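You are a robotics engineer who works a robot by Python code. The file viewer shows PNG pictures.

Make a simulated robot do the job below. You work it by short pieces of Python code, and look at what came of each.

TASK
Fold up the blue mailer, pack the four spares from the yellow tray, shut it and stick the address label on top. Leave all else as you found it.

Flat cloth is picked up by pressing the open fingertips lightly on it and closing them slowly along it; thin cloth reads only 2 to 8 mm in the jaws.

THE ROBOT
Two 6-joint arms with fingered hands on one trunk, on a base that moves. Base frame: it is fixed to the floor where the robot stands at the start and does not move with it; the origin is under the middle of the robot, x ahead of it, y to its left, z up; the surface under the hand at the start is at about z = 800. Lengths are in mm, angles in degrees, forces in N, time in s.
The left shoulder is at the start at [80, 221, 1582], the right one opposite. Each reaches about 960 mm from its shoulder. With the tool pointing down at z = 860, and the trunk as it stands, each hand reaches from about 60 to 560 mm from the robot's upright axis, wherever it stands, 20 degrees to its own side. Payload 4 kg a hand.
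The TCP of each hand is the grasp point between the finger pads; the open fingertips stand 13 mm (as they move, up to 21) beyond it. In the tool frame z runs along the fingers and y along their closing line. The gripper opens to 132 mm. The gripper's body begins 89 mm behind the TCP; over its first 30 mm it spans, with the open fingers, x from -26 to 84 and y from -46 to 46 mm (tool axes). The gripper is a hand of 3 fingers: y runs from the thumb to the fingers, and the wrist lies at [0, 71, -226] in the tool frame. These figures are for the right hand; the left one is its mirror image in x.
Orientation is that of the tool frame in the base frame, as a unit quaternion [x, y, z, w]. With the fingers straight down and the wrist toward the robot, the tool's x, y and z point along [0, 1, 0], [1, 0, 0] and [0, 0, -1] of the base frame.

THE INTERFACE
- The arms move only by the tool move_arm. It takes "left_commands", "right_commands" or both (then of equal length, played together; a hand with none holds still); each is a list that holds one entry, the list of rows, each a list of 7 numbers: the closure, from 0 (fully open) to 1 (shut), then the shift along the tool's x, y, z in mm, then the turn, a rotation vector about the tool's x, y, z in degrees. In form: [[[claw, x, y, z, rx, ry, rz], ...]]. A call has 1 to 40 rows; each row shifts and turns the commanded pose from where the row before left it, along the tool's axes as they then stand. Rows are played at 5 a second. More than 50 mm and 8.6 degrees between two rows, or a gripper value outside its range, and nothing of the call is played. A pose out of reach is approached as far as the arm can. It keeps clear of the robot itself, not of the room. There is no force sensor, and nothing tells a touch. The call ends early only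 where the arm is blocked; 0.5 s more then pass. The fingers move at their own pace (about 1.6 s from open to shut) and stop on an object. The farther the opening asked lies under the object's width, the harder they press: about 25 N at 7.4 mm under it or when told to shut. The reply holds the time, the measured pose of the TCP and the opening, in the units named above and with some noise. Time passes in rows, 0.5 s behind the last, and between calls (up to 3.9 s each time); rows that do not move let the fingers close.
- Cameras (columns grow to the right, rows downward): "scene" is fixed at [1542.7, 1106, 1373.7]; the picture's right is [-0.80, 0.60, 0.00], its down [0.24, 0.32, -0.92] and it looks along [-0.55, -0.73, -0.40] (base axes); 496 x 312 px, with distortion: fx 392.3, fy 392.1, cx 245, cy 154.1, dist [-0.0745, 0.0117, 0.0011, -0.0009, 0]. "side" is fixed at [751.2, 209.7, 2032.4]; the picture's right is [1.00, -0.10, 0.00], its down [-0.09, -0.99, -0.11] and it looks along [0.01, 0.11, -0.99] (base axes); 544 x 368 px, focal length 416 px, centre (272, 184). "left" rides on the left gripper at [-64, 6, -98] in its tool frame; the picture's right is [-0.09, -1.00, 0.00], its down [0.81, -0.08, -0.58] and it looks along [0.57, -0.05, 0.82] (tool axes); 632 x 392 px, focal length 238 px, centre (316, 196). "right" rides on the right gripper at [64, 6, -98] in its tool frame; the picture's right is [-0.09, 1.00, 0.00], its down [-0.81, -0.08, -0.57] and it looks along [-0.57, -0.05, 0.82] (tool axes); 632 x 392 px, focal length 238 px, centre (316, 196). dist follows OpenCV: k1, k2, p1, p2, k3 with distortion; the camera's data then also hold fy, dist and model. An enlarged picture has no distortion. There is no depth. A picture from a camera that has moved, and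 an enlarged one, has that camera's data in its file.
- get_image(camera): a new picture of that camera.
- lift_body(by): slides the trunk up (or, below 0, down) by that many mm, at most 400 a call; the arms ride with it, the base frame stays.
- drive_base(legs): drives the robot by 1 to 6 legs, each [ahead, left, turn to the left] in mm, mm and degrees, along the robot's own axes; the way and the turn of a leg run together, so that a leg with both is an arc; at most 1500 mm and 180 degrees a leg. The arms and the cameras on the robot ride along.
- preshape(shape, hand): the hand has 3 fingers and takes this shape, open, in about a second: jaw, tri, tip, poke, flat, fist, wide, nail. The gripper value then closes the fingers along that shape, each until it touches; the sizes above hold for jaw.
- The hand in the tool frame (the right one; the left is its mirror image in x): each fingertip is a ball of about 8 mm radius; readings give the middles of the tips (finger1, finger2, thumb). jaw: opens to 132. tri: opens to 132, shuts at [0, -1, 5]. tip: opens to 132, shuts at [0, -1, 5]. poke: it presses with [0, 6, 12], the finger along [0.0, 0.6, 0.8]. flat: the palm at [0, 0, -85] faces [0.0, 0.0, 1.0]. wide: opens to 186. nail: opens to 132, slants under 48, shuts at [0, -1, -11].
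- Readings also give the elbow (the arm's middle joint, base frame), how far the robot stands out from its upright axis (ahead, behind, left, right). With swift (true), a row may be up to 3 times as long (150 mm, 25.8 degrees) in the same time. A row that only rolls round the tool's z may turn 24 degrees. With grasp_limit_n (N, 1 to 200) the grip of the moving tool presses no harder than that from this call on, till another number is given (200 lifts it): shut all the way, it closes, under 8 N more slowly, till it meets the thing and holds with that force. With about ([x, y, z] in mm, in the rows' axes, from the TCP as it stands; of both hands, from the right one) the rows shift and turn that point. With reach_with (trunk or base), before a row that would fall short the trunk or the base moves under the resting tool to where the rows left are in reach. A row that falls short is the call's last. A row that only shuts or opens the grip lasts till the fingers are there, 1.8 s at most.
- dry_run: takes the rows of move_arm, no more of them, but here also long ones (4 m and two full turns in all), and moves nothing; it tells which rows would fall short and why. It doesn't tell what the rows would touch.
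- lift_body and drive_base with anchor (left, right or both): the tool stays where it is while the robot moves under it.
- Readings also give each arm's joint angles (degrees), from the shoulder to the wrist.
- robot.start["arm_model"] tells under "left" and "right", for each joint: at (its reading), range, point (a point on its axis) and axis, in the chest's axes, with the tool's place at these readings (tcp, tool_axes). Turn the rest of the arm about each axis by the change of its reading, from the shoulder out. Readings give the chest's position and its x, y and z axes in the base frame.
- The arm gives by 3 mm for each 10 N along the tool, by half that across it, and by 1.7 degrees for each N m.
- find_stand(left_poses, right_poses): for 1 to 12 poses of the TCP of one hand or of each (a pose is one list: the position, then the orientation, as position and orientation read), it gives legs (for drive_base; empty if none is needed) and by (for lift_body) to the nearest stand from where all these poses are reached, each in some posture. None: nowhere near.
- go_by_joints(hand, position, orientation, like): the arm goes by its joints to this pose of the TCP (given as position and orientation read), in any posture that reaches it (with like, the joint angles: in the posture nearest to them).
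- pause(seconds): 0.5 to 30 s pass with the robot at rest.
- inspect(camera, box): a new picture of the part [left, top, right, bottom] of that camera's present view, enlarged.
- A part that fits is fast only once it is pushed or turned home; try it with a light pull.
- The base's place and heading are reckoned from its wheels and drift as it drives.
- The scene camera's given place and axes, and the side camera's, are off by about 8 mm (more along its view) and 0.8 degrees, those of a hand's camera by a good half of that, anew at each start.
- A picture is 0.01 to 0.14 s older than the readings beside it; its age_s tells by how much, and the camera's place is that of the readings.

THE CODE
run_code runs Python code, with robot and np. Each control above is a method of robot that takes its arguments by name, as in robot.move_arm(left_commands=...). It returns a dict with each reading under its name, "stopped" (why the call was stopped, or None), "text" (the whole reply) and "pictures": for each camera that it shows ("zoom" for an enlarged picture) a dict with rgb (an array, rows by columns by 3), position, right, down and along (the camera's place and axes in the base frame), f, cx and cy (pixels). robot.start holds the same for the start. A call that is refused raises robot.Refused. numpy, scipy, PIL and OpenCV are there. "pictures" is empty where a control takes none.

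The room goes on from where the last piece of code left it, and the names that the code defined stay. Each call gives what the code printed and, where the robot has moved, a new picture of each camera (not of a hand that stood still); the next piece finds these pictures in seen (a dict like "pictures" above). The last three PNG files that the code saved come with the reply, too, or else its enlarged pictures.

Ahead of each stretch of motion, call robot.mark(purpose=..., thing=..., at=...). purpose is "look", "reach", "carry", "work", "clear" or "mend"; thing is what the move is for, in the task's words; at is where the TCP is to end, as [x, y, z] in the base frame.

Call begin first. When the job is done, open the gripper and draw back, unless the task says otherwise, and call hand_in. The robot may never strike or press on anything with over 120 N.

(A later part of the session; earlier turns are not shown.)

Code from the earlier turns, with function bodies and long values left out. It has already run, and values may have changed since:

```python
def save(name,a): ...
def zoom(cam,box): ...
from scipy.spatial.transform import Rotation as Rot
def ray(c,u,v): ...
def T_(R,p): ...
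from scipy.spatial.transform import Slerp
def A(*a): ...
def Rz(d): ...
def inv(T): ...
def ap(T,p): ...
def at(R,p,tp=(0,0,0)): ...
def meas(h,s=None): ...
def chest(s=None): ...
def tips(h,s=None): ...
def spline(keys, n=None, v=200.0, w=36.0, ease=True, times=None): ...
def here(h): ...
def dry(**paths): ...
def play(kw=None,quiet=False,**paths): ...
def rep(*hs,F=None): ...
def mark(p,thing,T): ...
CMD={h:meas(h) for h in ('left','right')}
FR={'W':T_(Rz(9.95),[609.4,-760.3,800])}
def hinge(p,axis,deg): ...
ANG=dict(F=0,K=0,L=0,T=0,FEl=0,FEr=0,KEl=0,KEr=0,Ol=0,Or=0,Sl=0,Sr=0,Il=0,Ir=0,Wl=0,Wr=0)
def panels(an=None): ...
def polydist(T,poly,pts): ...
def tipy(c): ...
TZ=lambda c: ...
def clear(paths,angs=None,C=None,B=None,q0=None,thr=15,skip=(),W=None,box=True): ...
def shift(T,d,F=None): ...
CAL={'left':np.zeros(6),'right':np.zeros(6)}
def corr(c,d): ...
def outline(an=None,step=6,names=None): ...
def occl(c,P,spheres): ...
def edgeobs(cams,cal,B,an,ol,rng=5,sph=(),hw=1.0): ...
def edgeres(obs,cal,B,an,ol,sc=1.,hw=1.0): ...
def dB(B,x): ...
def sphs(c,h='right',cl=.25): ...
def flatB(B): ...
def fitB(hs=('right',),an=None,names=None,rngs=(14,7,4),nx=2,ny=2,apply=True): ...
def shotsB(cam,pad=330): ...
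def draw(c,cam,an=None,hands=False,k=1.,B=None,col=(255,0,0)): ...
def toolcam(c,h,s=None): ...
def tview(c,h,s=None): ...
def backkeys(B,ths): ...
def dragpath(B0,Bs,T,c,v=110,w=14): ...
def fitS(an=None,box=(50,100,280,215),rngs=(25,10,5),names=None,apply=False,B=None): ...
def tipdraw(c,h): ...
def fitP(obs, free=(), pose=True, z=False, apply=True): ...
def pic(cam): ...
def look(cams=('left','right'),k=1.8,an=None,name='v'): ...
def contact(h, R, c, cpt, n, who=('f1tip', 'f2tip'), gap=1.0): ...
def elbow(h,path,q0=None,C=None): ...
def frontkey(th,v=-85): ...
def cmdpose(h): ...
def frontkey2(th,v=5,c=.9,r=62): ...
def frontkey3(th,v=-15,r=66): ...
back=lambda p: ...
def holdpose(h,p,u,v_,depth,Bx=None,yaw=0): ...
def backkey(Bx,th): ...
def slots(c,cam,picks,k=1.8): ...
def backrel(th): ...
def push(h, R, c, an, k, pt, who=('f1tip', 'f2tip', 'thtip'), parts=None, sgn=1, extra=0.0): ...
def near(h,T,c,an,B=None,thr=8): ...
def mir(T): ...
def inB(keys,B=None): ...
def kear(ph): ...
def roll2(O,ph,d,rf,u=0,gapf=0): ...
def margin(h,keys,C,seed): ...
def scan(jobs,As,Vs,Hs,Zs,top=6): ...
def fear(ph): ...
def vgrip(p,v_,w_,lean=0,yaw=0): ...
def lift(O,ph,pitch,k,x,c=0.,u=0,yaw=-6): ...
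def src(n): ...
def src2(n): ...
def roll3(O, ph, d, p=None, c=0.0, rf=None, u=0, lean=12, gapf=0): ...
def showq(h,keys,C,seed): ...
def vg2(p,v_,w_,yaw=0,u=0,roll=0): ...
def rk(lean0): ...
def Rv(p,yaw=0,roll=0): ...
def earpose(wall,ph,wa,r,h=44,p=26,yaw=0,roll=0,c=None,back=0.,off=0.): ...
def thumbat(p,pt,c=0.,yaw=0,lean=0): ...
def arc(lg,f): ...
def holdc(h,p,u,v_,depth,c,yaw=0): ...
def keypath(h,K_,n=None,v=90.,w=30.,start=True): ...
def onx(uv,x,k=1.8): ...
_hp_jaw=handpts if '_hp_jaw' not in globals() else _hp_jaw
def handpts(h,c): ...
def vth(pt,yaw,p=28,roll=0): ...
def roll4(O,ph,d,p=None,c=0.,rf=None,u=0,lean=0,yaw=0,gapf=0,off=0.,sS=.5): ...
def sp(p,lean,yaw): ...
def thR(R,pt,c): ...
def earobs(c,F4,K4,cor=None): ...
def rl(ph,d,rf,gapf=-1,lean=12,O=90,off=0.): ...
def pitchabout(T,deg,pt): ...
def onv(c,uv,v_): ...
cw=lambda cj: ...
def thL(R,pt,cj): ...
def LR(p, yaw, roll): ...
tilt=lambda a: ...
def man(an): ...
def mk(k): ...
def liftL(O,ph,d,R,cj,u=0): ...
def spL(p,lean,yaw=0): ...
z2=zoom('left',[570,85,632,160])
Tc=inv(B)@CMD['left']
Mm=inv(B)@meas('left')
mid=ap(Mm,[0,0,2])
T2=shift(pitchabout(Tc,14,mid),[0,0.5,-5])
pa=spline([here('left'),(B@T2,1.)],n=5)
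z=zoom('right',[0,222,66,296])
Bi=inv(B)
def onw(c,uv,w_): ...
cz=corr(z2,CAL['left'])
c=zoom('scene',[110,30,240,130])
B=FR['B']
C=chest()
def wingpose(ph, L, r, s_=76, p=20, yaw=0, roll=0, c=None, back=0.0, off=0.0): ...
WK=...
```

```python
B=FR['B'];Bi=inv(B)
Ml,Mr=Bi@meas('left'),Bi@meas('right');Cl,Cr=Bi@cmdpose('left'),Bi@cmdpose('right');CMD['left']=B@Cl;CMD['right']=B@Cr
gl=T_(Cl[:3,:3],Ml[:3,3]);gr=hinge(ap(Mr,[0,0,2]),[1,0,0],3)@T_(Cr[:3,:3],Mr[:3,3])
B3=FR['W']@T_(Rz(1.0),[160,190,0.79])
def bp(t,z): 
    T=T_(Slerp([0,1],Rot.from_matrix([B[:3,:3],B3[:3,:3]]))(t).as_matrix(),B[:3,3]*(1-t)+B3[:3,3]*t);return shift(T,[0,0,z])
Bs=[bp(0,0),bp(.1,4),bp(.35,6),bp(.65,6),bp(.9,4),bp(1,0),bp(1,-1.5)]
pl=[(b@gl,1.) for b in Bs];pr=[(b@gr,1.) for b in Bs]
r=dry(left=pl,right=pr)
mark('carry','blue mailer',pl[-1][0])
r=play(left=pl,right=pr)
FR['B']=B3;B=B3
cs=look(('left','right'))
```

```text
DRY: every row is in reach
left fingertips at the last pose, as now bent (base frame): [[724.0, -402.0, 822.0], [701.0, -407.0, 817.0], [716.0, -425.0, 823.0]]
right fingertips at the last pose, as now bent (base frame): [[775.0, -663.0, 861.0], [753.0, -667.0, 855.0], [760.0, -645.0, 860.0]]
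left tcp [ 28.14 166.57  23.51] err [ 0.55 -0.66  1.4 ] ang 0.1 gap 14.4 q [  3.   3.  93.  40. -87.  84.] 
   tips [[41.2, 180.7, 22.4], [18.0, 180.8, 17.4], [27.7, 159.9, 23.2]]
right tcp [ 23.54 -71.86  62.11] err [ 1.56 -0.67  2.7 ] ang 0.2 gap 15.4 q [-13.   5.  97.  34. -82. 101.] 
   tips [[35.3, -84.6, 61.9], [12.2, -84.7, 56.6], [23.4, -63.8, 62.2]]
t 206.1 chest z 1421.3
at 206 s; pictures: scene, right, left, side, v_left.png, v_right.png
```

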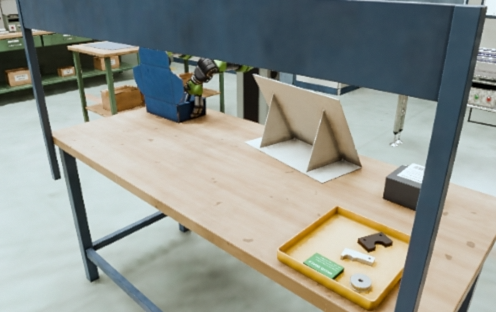

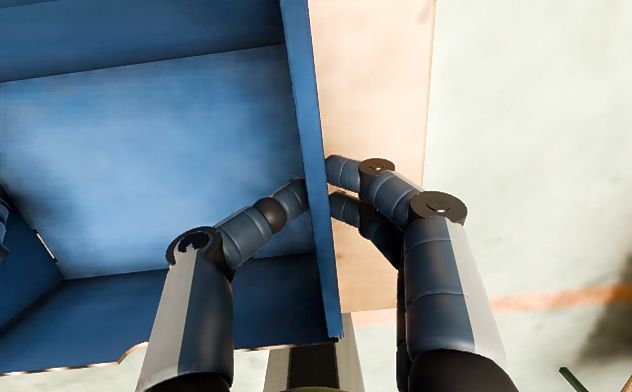

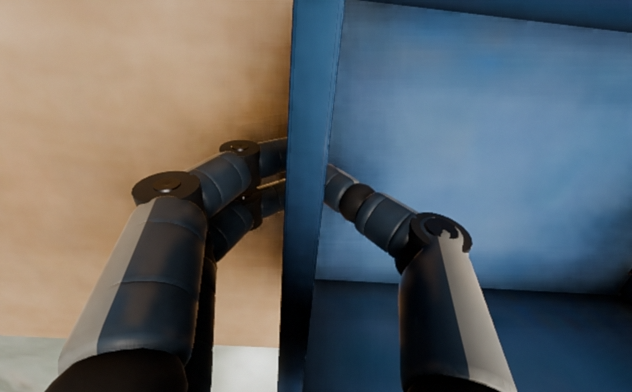

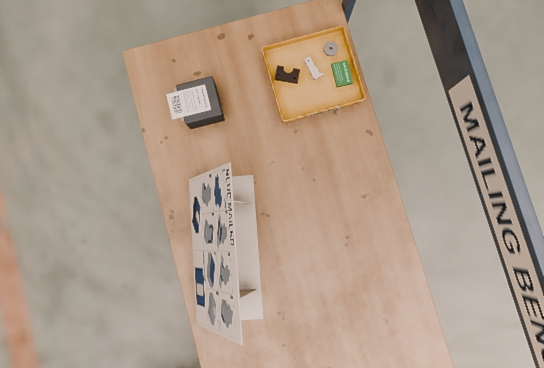

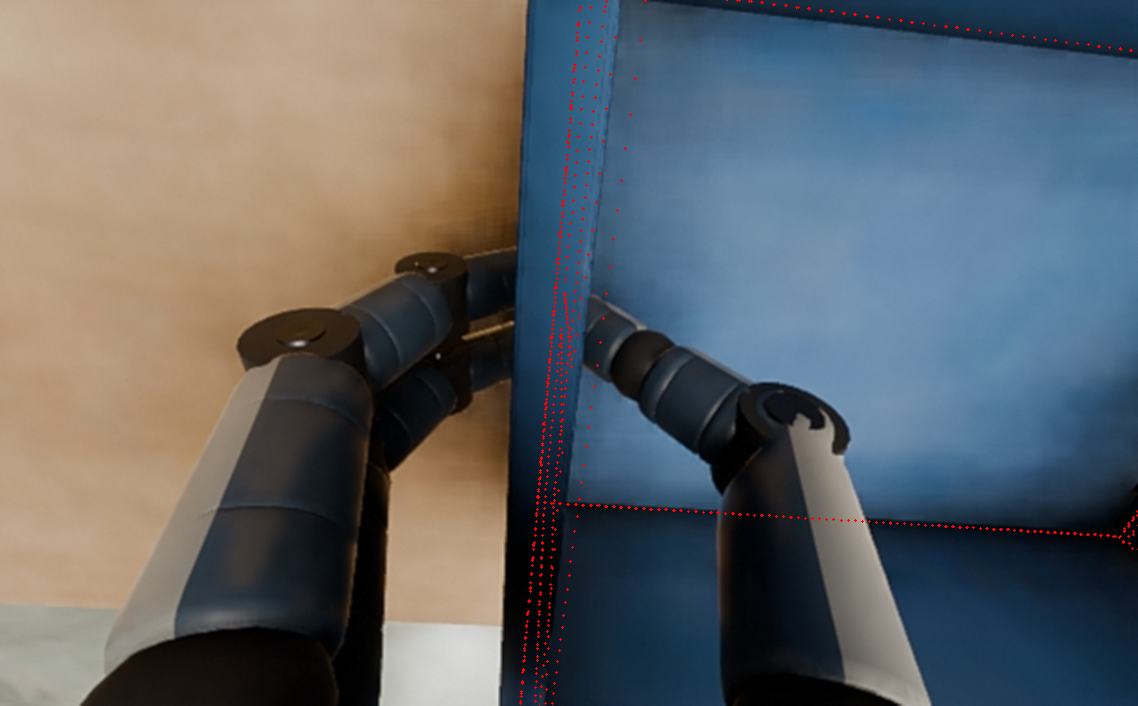

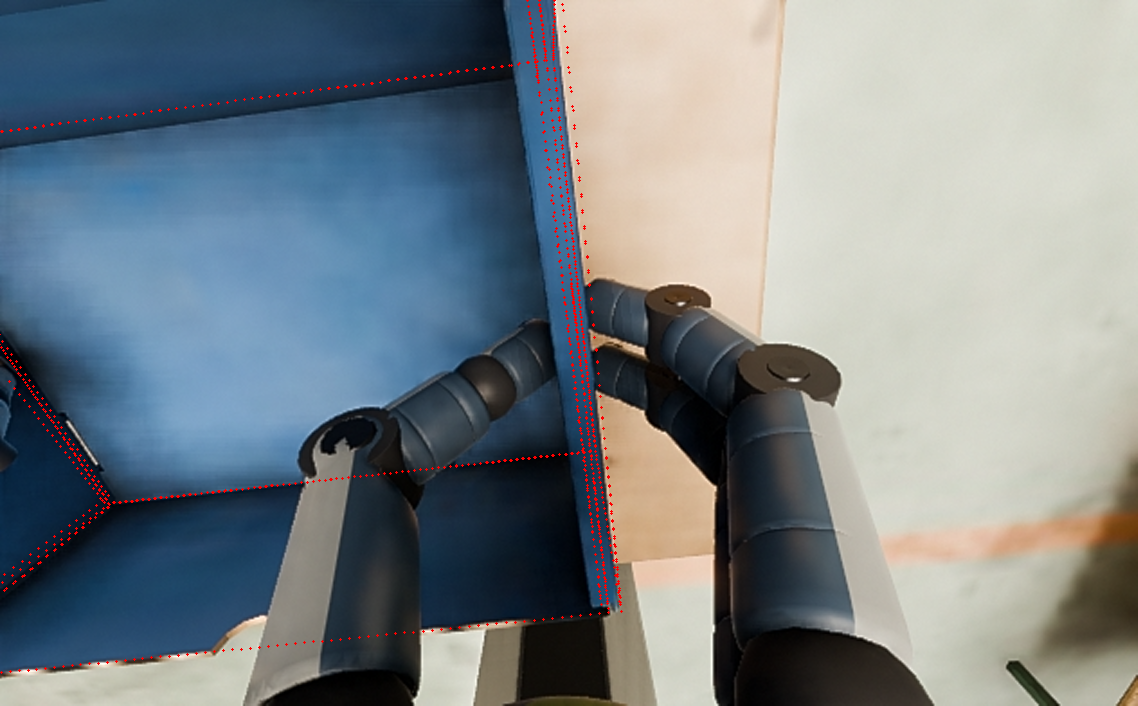

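```python
FR['B']=FR['B']@T_(np.eye(3),[0,2,0]);B=FR['B'];C=chest();ANG.update(L=0,Ol=88.5,Or=90)
CMD['left']=cmdpose('left');CMD['right']=cmdpose('right')
kw=dict(p=9,roll=10)
WK=[wingpose(0,0,58,c=.28,off=11,yaw=10,s_=84,**kw),wingpose(12,6,58,c=.27,yaw=9,s_=80,**kw),wingpose(32,13,56,c=.25,yaw=7,**kw),wingpose(60,13,52,c=.27,yaw=4,**kw),wingpose(90,8,46,c=.3,yaw=2,**kw),wingpose(118,2,43,back=14,**kw),wingpose(140,0,41,**kw),wingpose(159,0,40,**kw)]
WL=[(T,cw(c_),an) for T,c_,an in WK]
for T,c_,an in WL: print(T[:3,3].round(0),round(c_,2),near('left',T,c_,an,thr=8))
showq('left',inB(WL)[::2],C,[16,20,50,80,-55,150])
Lc=inv(B)@CMD['left']
ks=[here('left'),(B@shift(Lc,[0,0,2]),.86),(B@shift(Lc,[-6,2,50]),.8),(B@T_(spL(78,14),[-12,140,125]),.66),(B@T_(LR(48,14,62),[10,225,160]),.55),(B@T_(LR(22,12,28),[105,258,166]),cw(.28)),(B@shift(WL[0][0],[-4,45,2]),cw(.28)),(B@WL[0][0],cw(.28))]
pl=spline(ks,v=200,w=38)
Rc=inv(B)@CMD['right'];Rm=inv(B)@meas('right')
Rh=hinge((0,-125.5,-1),(1,0,0),-2)@T_(Rc[:3,:3],Rm[:3,3]);Rh=shift(Rh,[0,0,-9])
pr=[here('right')]*3+spline([here('right'),(B@Rh,1.)],n=3)
print(len(pl))
q=clear(dict(left=pl,right=pr),skip=('B','Or','Ir','Sr','FEr','KEr','FEl','KEl'),thr=30)
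pw=spline(inB(WL),times=[.4,.45,.4,.4,.6,.5,.5],n=18)
q=clear(dict(left=pw),dict(Wl=90),q0=q,skip=('Wl',),thr=50)
r=dry(left=pl+pw)
```

```text
[177. 184. 174.] 0.49 []
[139. 185. 172.] 0.48 ['Wl-f2 -0']
[110. 177. 164.] 0.47 ['Wl-f2tip -0']
[ 91. 156. 161.] 0.48 ['Wl-f2tip -0']
[ 89. 130. 164.] 0.5 ['Wl-f2tip -0']
[ 80. 106. 165.] 0.72 ['Wl-f2tip -0']
[ 80.  93. 164.] 0.85 ['L-thtip 0', 'Wl-f1tip -0']
[ 84.  85. 163.] 0.9 ['L-thtip 0', 'Wl-f1tip -0']
    l [ 24.  38.  32.  99. -66. 145.] e0 elbow [ 315.  324. -270.]
    l [ 26.  25.  53.  94. -70. 154.] e0 elbow [ 248.  302. -323.]
    l [ 22.  21.  59.  93. -71. 156.] e0 elbow [ 234.  282. -335.]
    l [ 18.  19.  62.  93. -69. 157.] e0 elbow [ 224.  267. -342.]
23
left n 23 max err 0.6 qmin [   4.    3.   12.   41. -101.   83.] qmax [ 35.  48. 105. 101. -66. 145.] end [ 24.  38.  32.  99. -66. 145.] maxstep 21
right n 23 max err 0.0 qmin [-15.   6.  94.  32. -82. 101.] qmax [-13.   6.  96.  34. -81. 101.] end [-15.   6.  94.  32. -81. 101.] maxstep 1
  near: l body-Il 21@0; l fing-Il 7@0; l tip-Il 2@0; l cam-L 30@0; l body-Ol 21@0; l fing-Ol 1@0; l tip-Ol -3@0; l body-Sl 21@0; l fing-Sl 15@0; l tip-Sl 20@3; l cam-Wl 28@0; l fing-Wl 10@22; l tip-Wl 20@22; l arm-card 14@16; l wrist-card 9@16; l fing-table 12@0; l tip-table 8@0; r cam-L 28@5; r cam-Wr 28@5
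left n 18 max err 0.0 qmin [ 17.  19.  36.  93. -71. 147.] qmax [ 26.  36.  62.  98. -66. 157.] end [ 17.  19.  62.  93. -68. 157.] maxstep 7
  near: l tip-Il 50@8; l fing-L 4@15; l tip-L -0@15; l tip-Ol 49@7; l tip-Sl 49@7
DRY: every row is in reach
left fingertips at the last pose, as now bent (base frame): [[794.0, -440.0, 949.0], [791.0, -445.0, 972.0], [812.0, -435.0, 965.0]]
at 206 s; pictures: scene, side
```

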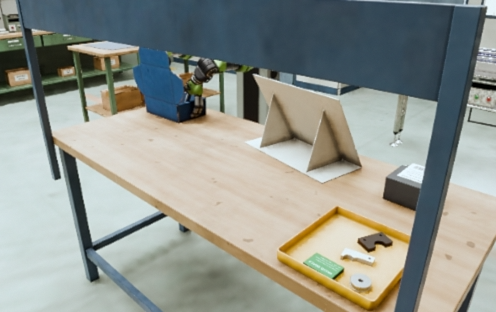

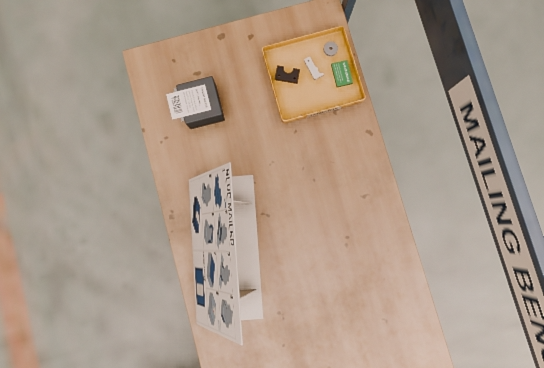

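```python
ks=[here('left'),(B@shift(Lc,[0,2,2]),.86),(B@shift(Lc,[-6,3,50]),.8),(B@T_(spL(78,14),[-12,136,125]),.68),(B@T_(LR(50,18,62),[-5,195,160]),.58),(B@T_(LR(24,18,30),[55,228,168]),cw(.3)),(B@T_(LR(12,16,12),[150,230,174]),cw(.28)),(B@T_(LR(9,13,10),[178,214,174]),cw(.28)),(B@WL[0][0],cw(.28))]
pl=spline(ks,v=170,w=38)
print(len(pl))
q=clear(dict(left=pl,right=pr),skip=('B','Or','Ir','Sr','FEr','KEr','FEl','KEl','Il','Sl','table'),thr=60)
r=dry(left=pl+pw)
```

```text
24
left n 24 max err 0.0 qmin [   4.    3.   30.   41. -100.   83.] qmax [ 34.  39. 106.  99. -65. 151.] end [ 24.  38.  32.  99. -66. 145.] maxstep 18
right n 24 max err 0.0 qmin [-15.   6.  94.  32. -82. 101.] qmax [-13.   6.  96.  34. -81. 101.] end [-15.   6.  94.  32. -81. 101.] maxstep 1
  near: l body-F 51@0; l fing-F 54@0; l cam-K 52@0; l cam-L 30@0; l fing-L 57@23; l tip-L 54@23; l body-Ol 21@0; l cam-Ol 35@0; l fing-Ol 2@0; l tip-Ol -2@0; l wrist-Ol 48@0; l cam-T 60@3; l cam-Wl 28@0; l fing-Wl 10@23; l tip-Wl 15@20; l arm-card 51@19; l wrist-card 46@19; r cam-L 28@5; r cam-Wr 28@5
DRY: every row is in reach
left fingertips at the last pose, as now bent (base frame): [[794.0, -440.0, 949.0], [791.0, -444.0, 973.0], [812.0, -435.0, 965.0]]
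at 206 s; pictures: scene, side
```

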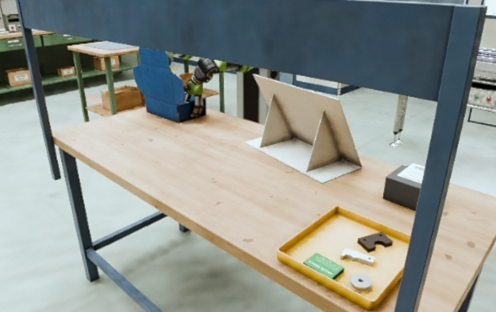

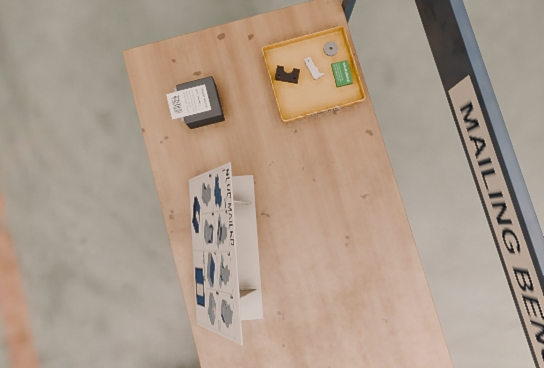

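```python
pa=[(B@shift(Lc,[0,2,1]),.92),(B@shift(Lc,[0,2,2]),.84),(B@shift(Lc,[-2,1,14]),.8),(B@shift(Lc,[-5,0,36]),.78),(B@shift(Lc,[-6,0,50]),.78)]
mark('clear','left inner wall of the blue mailer',pa[-1][0])
r=play(left=pa,right=pr[1:])
cs=look(('left','right'))
z=zoom('right',[10,215,76,289]);save('a.png',np.clip(z['rgb']*1.3,0,255))
```

```text
left tcp [ -6.87 119.7   71.91] err [ 0.33  0.33 -0.48] ang 0.2 gap 40.4 q [  3.   3. 101.  40. -93.  89.] 
   tips [[6.0, 147.9, 69.9], [-18.2, 147.7, 64.3], [-6.2, 90.9, 68.5]]
right tcp [   2.35 -117.47   60.81] err [1.26 0.1  7.94] ang 0.3 gap 16.3 q [-14.   6.  96.  32. -82. 102.] 
   tips [[13.7, -130.3, 60.8], [-8.6, -130.7, 55.6], [2.7, -110.2, 60.1]]
t 207.8 chest z 1422.3
at 208 s; pictures: scene, left, side, v_left.png, v_right.png, a.png
```

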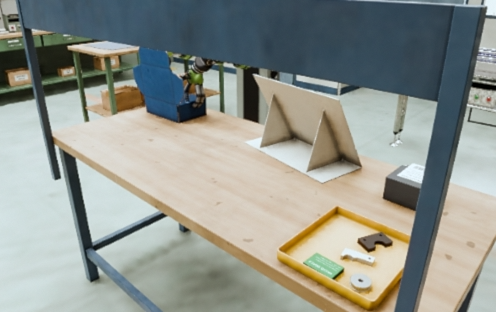

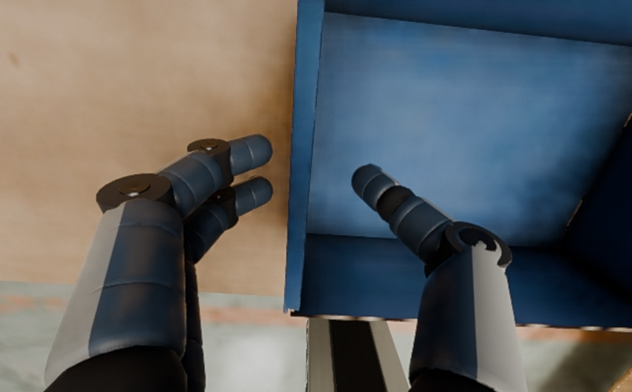

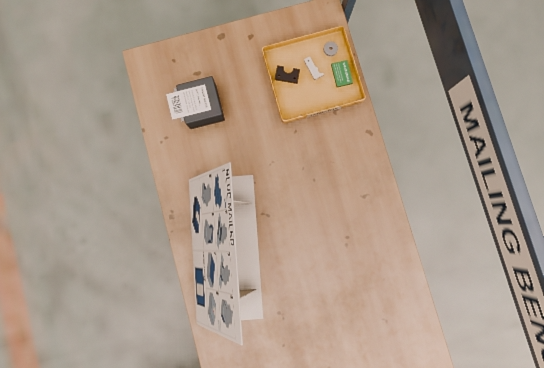

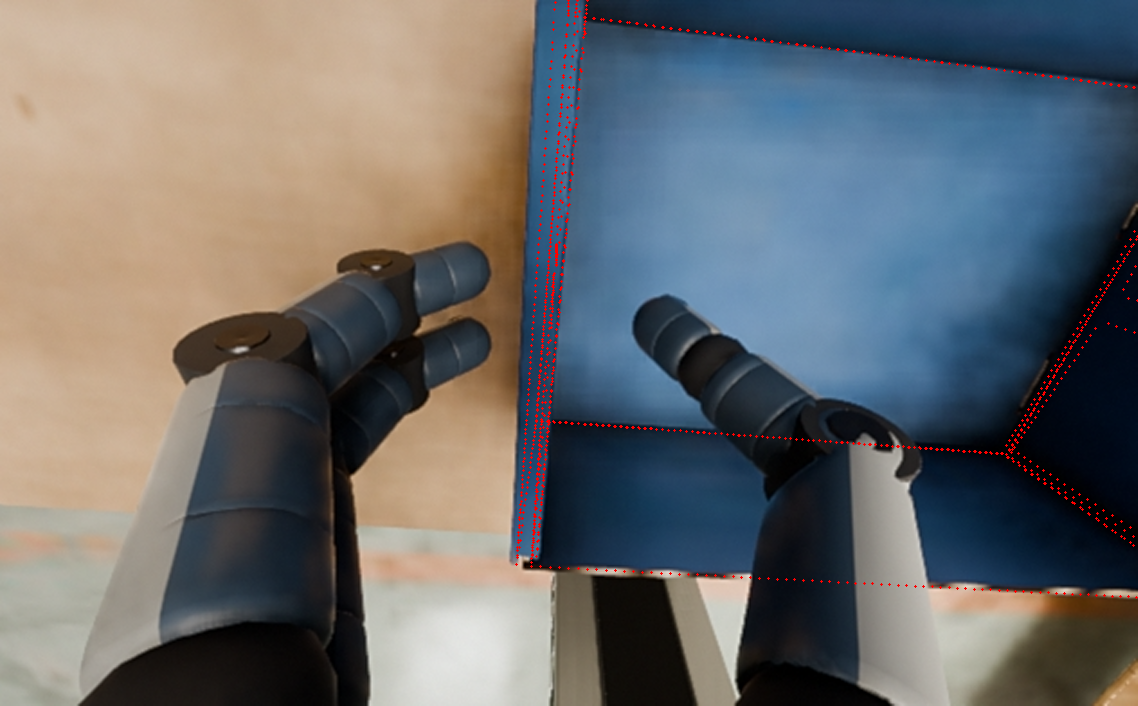

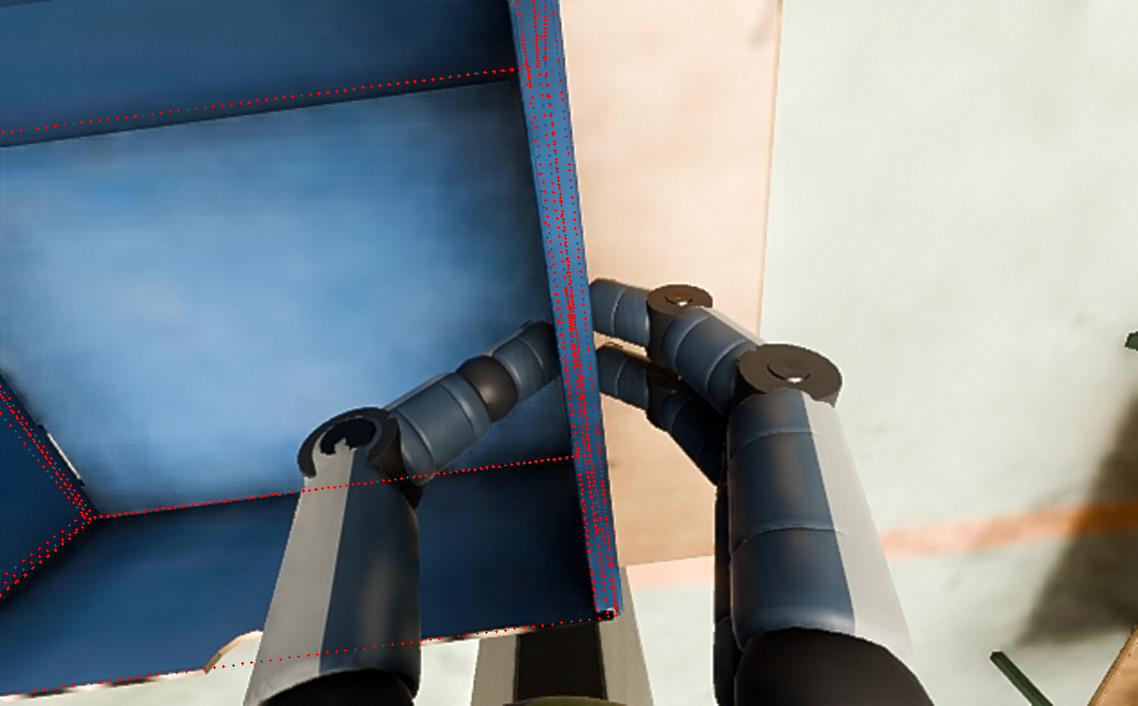

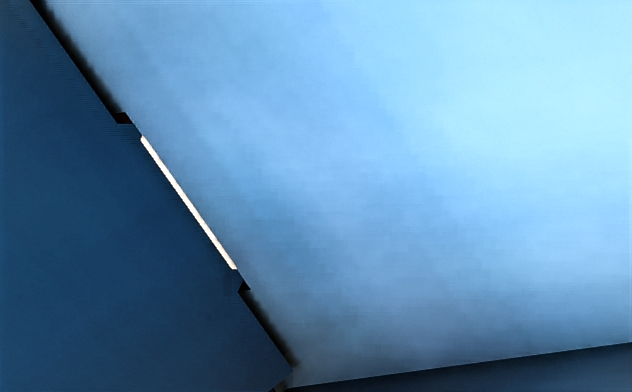

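```python
ks=[here('left'),(B@T_(spL(78,14),[-12,134,127]),.68)]+ks[4:]
pl=spline(ks,v=170,w=38)
q=clear(dict(left=pl),skip=('B','Or','Ir','Sr','FEr','KEr','FEl','KEl','table'),thr=25)
mark('reach','left wing of the lid',pl[-1][0])
r=play(left=pl)
cs=look(('left',))
```

```text
left n 21 max err 0.0 qmin [   6.    3.   28.   44. -100.   89.] qmax [ 34.  40. 105. 100. -65. 151.] end [ 24.  39.  31.  99. -66. 144.] maxstep 18
  near: l fing-Il 23@0; l tip-Il 19@0; l fing-Ol 20@0; l tip-Ol 17@0; l fing-Sl 20@0; l tip-Sl 17@0; l fing-Wl 10@20; l tip-Wl 16@17
left tcp [176.43 184.26 174.41] err [-0.28 -0.17  0.33] ang 0.0 gap 94.4 q [ 24.  36.  37.  98. -65. 147.] 
   tips [[125.4, 172.4, 151.7], [122.1, 168.9, 175.9], [231.4, 188.5, 183.2]]
t 212.4 chest z 1423.0
at 212 s; pictures: scene, left, side, v_left.png
```

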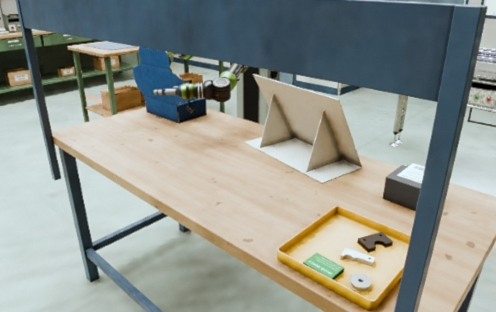

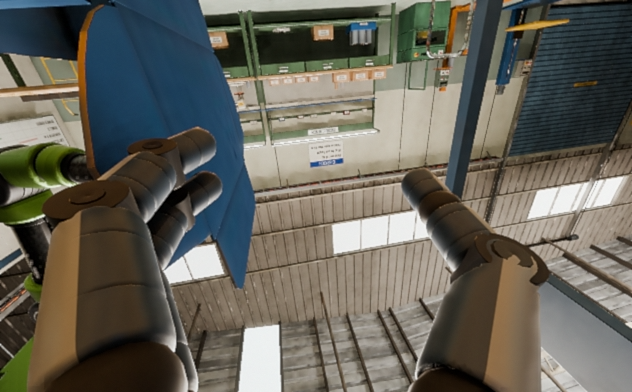

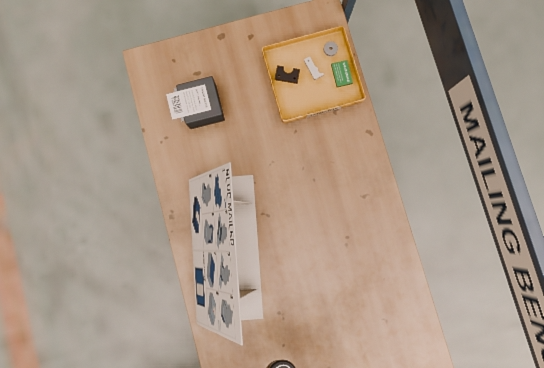

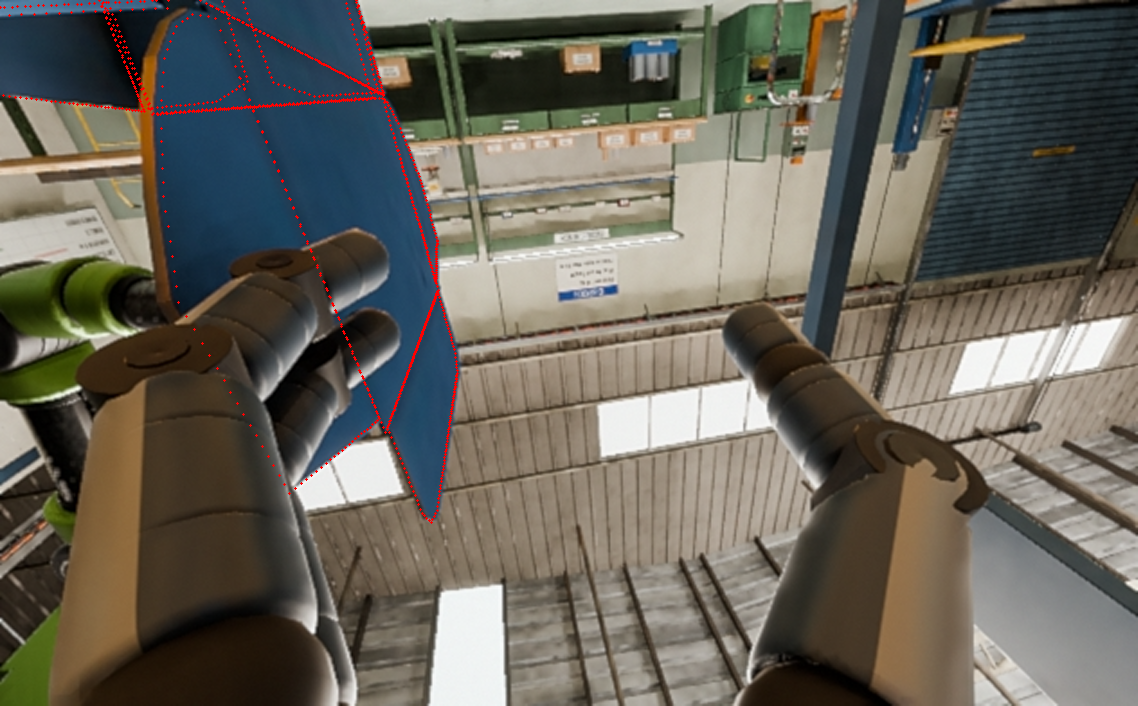

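```python
pa=spline([here('left')]+inB(WL[1:5]),times=[.45,.45,.4,.4],n=10)
mark('work','left wing of the lid',B@WL[-1][0])
r=play(left=pa)
an=WL[4][2]
cs=look(('left','right'),an=an)
c=zoom('scene',[110,30,240,130]); save('z.png',draw(c,'scene',k=2.0,an=an))
```

```text
left tcp [ 87.81 130.51 164.21] err [-0.91  0.68  0.16] ang 0.2 gap 93.9 q [ 22.  20.  61.  92. -70. 157.] 
   tips [[35.3, 127.6, 143.0], [30.9, 122.7, 166.1], [142.9, 127.1, 172.9]]
t 214.9 chest z 1422.4
at 215 s; pictures: scene, left, side, v_left.png, v_right.png, z.png
```

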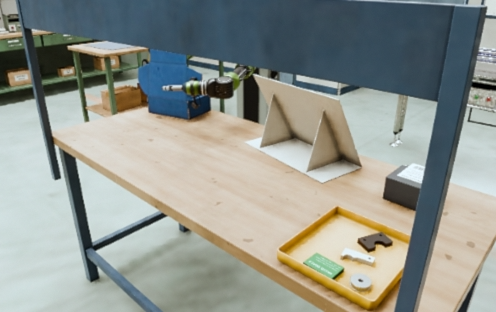

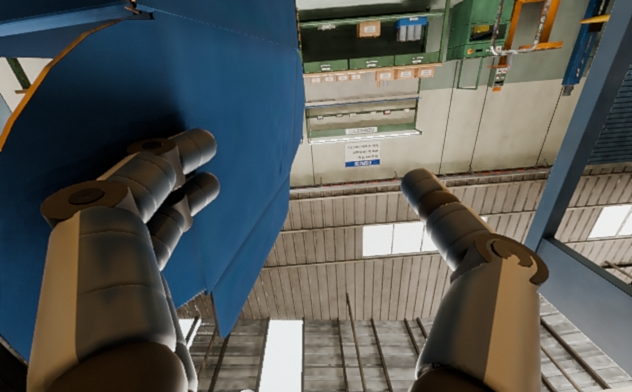

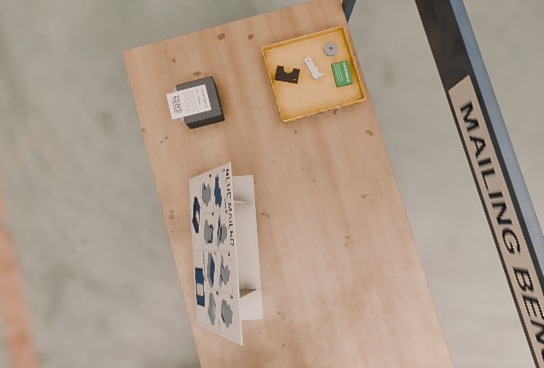

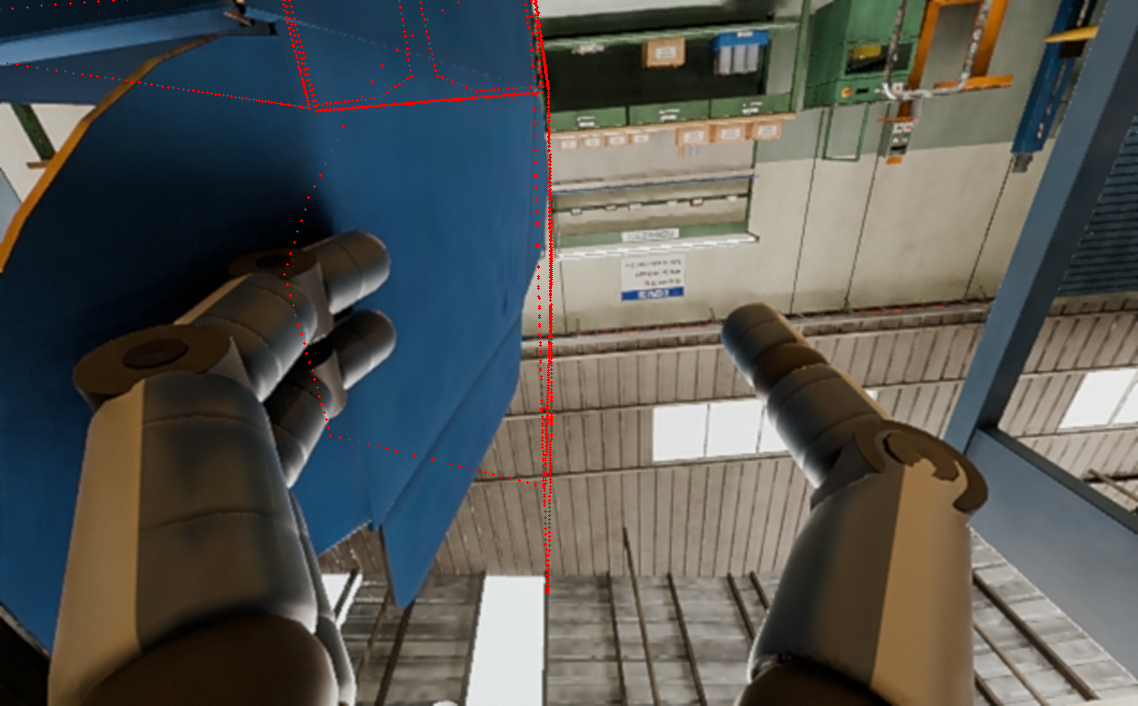

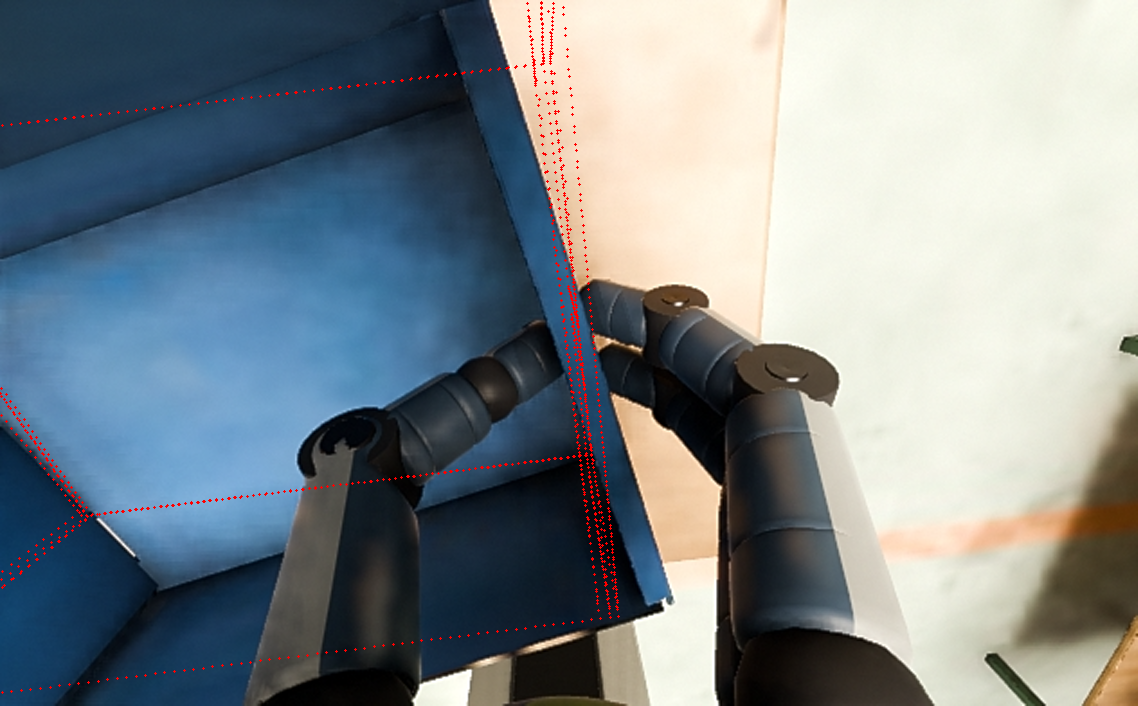

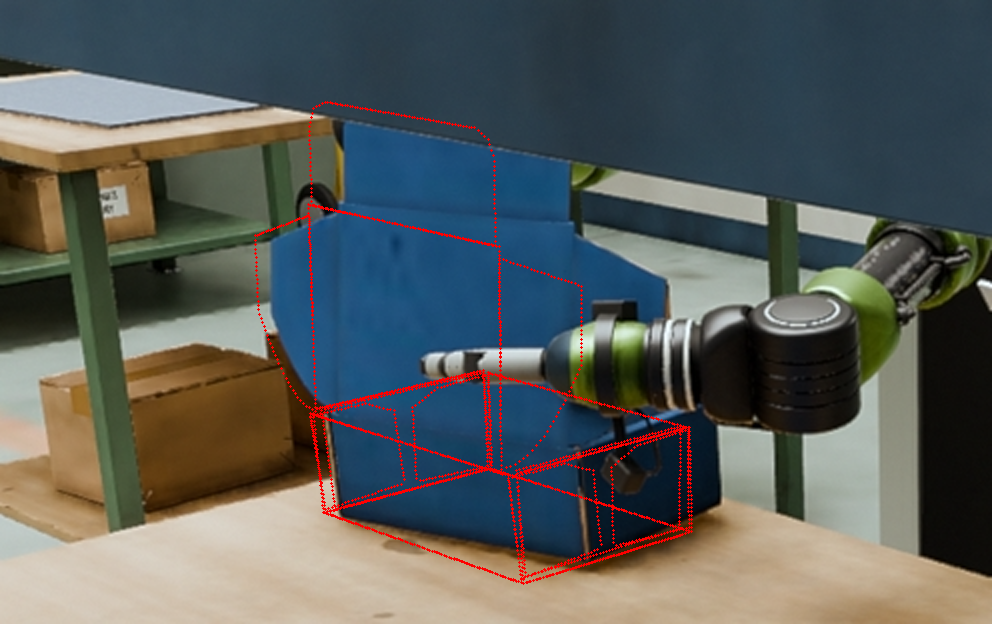

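```python
cr=cs['right'];cl=cs['left'];k=1.8
obs=[(cr,'right',A(159,590)/k,'B',(-81,117.3,1)),(cr,'right',A(467,99)/k,'B',(81,-117.3,1)),(cr,'right',A(664,609)/k,'F',(-163.5,-122,-1)),(cr,'right',A(117,537)/k,'B',(-43,116.8,1)),
 (c,'scene',A(345,203)/2,'L',(324,-114,-1)),(c,'scene',A(573,220)/2,'L',(324,114,-1)),(c,'scene',A(584,557)/2,'B',(83,123,-1)),(c,'scene',A(340,516)/2,'B',(83,-123,-1)),(c,'scene',A(720,505)/2,'B',(-83,125,-1)),(c,'scene',A(666,278)/2,'Wl',(291,187.5,0)),(c,'scene',A(272,233)/2,'Wr',(291,-187.5,0))]
B_before=FR['B'].copy();ANG.update(L=8,Wl=30)
fitP(obs,free=('L','Wl','Wr'));B=FR['B'];rep()
print('left tips on wing',ap(inv(B@panels()['Wl'][0]),tips('left')))
save('z.png',draw(c,'scene',k=2.0));save('v_left.png',draw(cl,'left',k=1.8))
```

```text
fitP d [-27.6  -0.8  10.8   0. ] {'L': 12.5, 'Wl': 9.7, 'Wr': 1.7} res [ 8.7  6.6  4.2  6.2  4.1 12.1 10.8  2.7  7.  12.4  4.7]
box in W [132.37 190.69   0.79] yaw 11.8
left tcp [138.03 107.33 164.21] err [-0.77  0.84  0.16] ang 0.2 gap 93.9 q [ 22.  20.  61.  92. -70. 157.] 
   tips [[85.9, 114.3, 143.0], [80.7, 110.3, 166.1], [191.4, 93.6, 172.9]]
right tcp [   6.5  -119.78   59.91] err [0.24 0.27 7.04] ang 0.5 gap 16.9 q [-14.   6.  96.  32. -82. 101.] 
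   tips [[15.8, -134.7, 60.1], [-7.1, -132.7, 54.4], [7.5, -113.0, 60.9]]
t 214.9 chest z 1422.4
left tips on wing [[ 224.54  112.89   -8.35]
 [ 248.18  109.19   -6.2 ]
 [ 237.6    74.03 -112.24]]
at 215 s; pictures: z.png, v_left.png
```

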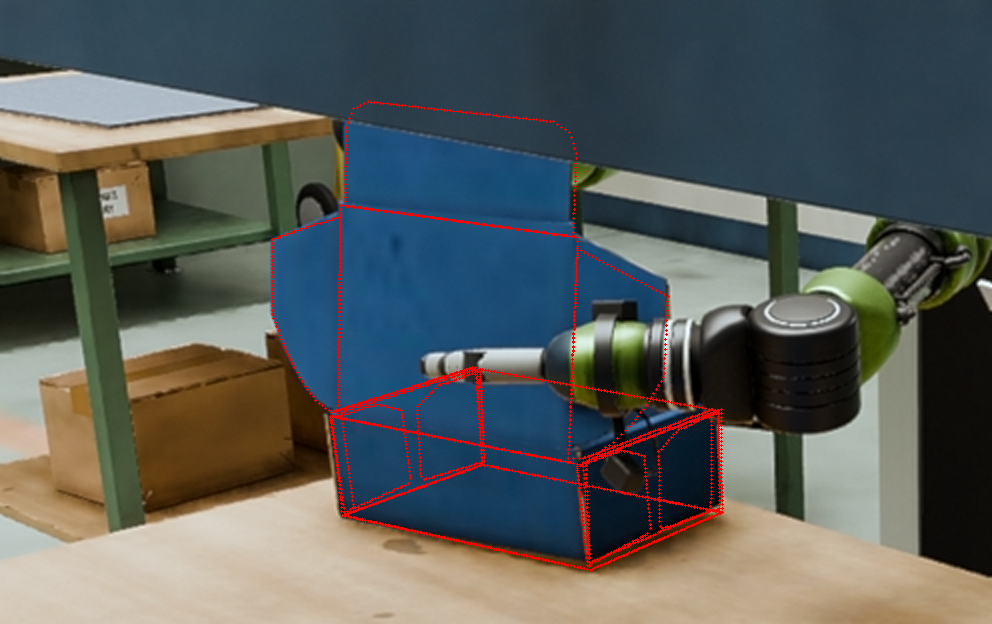

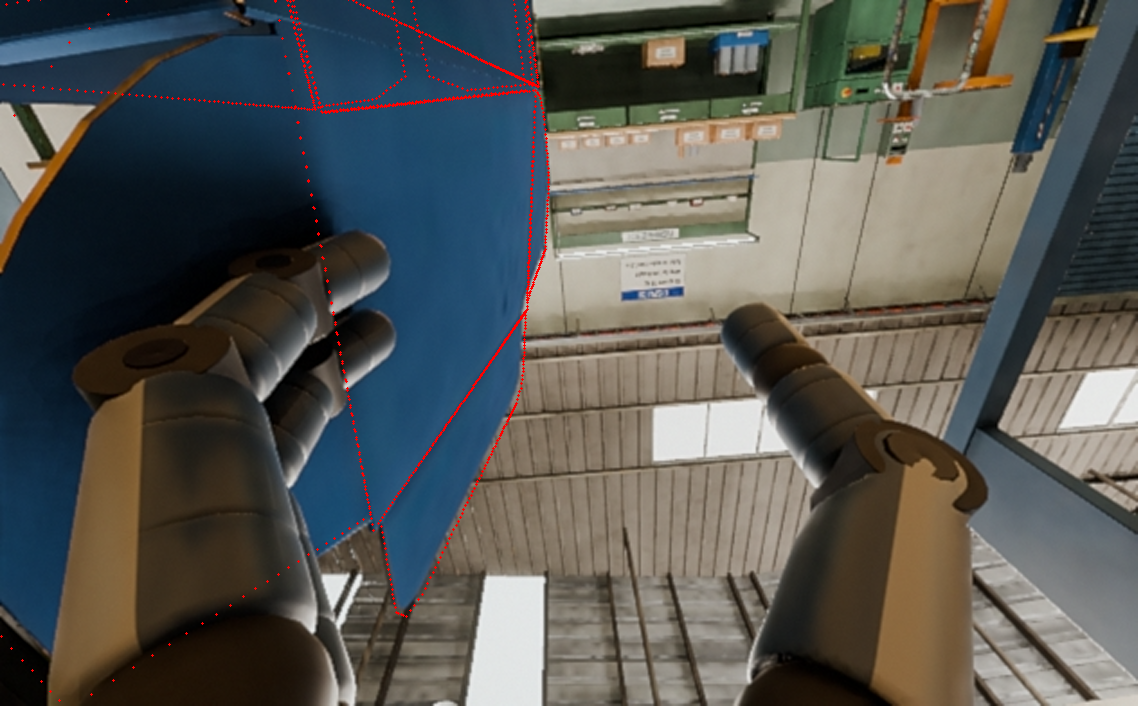

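```python
B=B_before
pl=spline([here('left'),(B@WL[3][0],WL[3][1]),(B@shift(WL[1][0],[5,0,0]),WL[1][1]),(B@shift(WL[0][0],[0,4,0]),WL[0][1])],n=9)
Rm=inv(B)@meas('right');Rc=inv(B)@CMD['right']
Rz0=shift(Rc,[0,-1.5,9])
pr=[here('right')]*4+spline([here('right'),(B@Rz0,1.)],n=3)
mark('mend','blue mailer',pl[-1][0])
r=play(left=pl,right=pr)
FR['B']=B_before;ANG.update(L=2,Wl=2,Wr=0)
cs=look(('left','right'))
```

```text
left tcp [235.48 147.23 173.41] err [-0.74 -0.29 -0.67] ang 0.3 gap 96.2 q [ 24.  36.  36.  98. -65. 147.] 
   tips [[183.2, 145.3, 150.4], [179.0, 141.7, 174.5], [292.1, 140.9, 182.6]]
right tcp [   6.21 -121.07   63.81] err [0.22 0.46 1.94] ang 0.1 gap 15.5 q [-14.   6.  97.  32. -83. 102.] 
   tips [[15.7, -135.5, 63.0], [-6.9, -131.5, 58.8], [8.0, -113.6, 62.8]]
t 218.1 chest z 1421.1
at 218 s; pictures: scene, right, left, side, v_left.png, v_right.png
```

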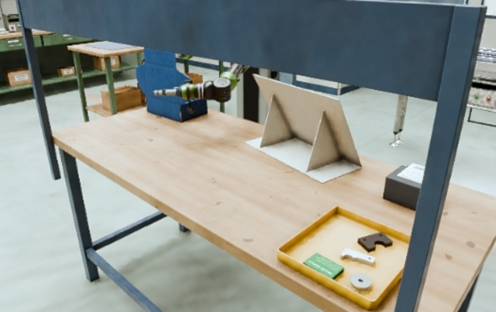

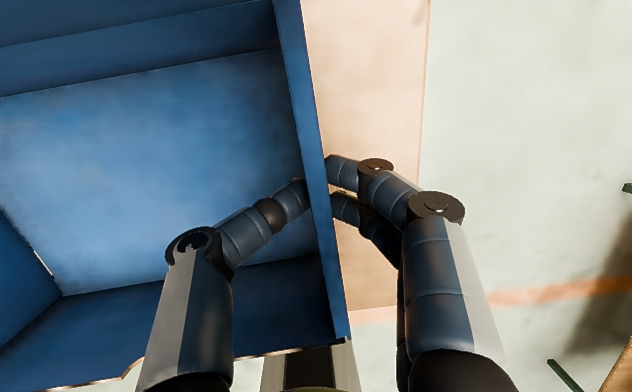

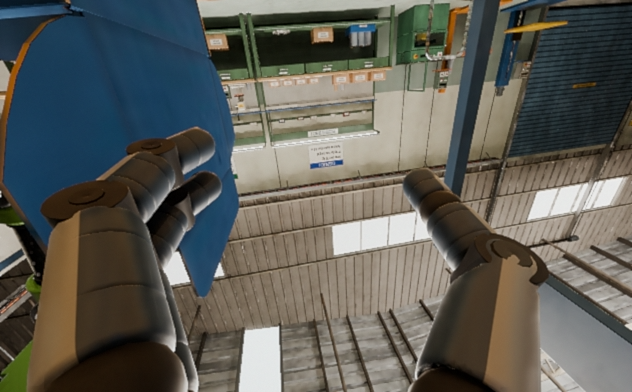

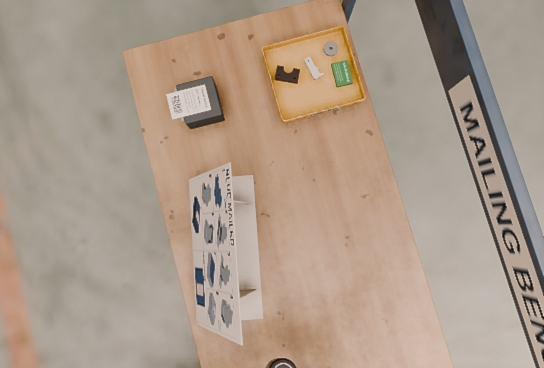

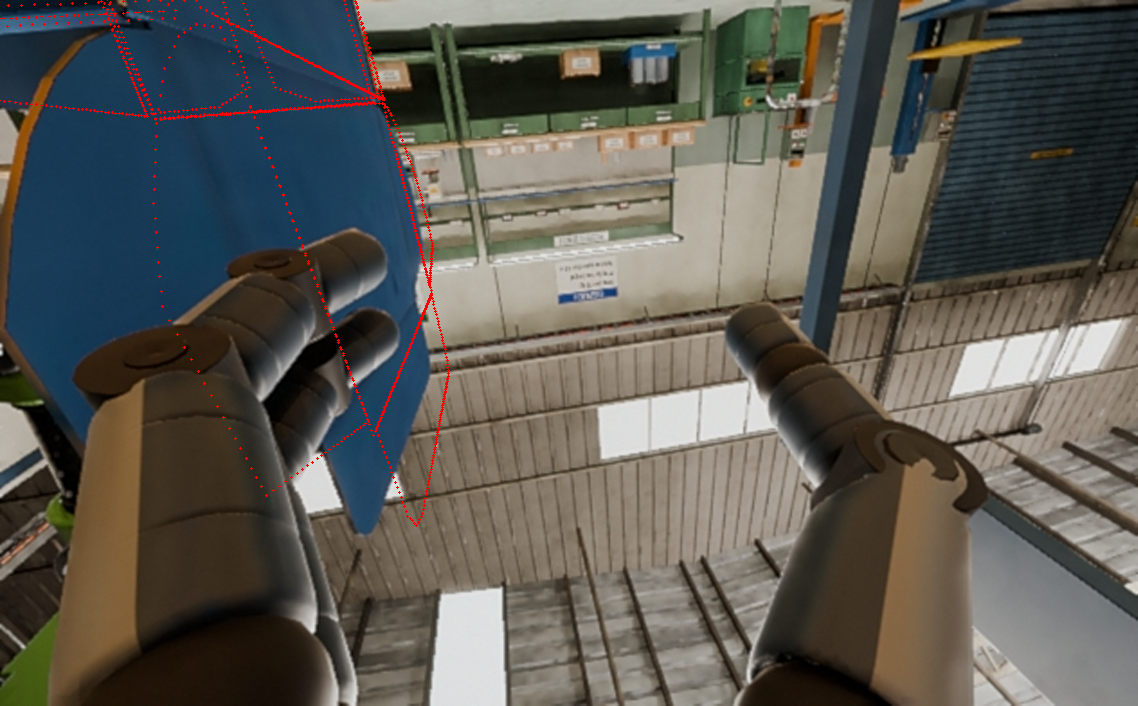

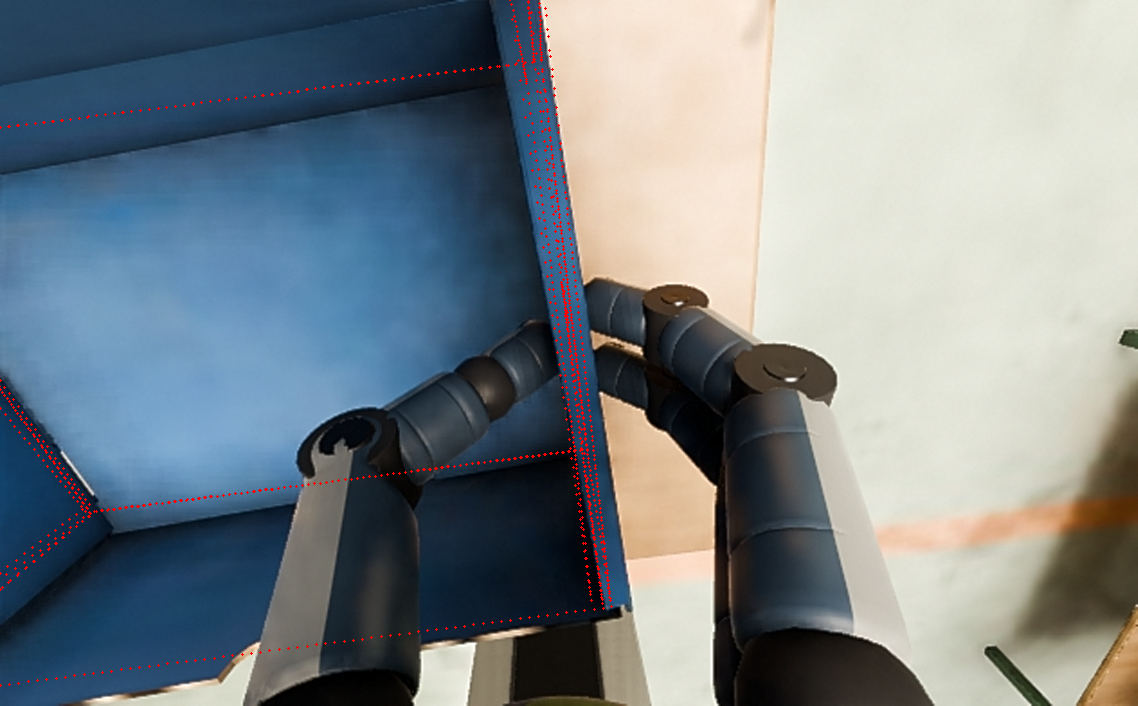

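```python
cr=cs['right'];cl=cs['left'];k=1.8
c=zoom('scene',[110,30,240,130]);save('z0.png',draw(c,'scene',k=2.0,an=False))
obs=[(cr,'right',A(113,533)/k,'B',(-81,117.3,1)),(cr,'right',A(505,84)/k,'B',(81,-117.3,1)),(cr,'right',A(622,617)/k,'F',(-163.5,-122,-1)),(cr,'right',A(78,476)/k,'B',(-43,116.8,1)),
     (cl,'left',A(362,533)/k,'T',(401,88,0)),(cl,'left',A(5,330)/k,'Wl',(234,187.5,0))]
ANG.update(L=7)
fitP(obs[:4]);B=FR['B']
save('v_right.png',draw(cr,'right',k=1.8));save('v_left.png',draw(cl,'left',k=1.8));save('z.png',draw(c,'scene',k=2.0))
```

```text
fitP d [-9.6  1.4  2.7  0. ] {} res [3.5 1.1 3.3 1.4]
box in W [150.31 193.26   0.79] yaw 3.7
at 218 s; pictures: v_right.png, v_left.png, z.png
```

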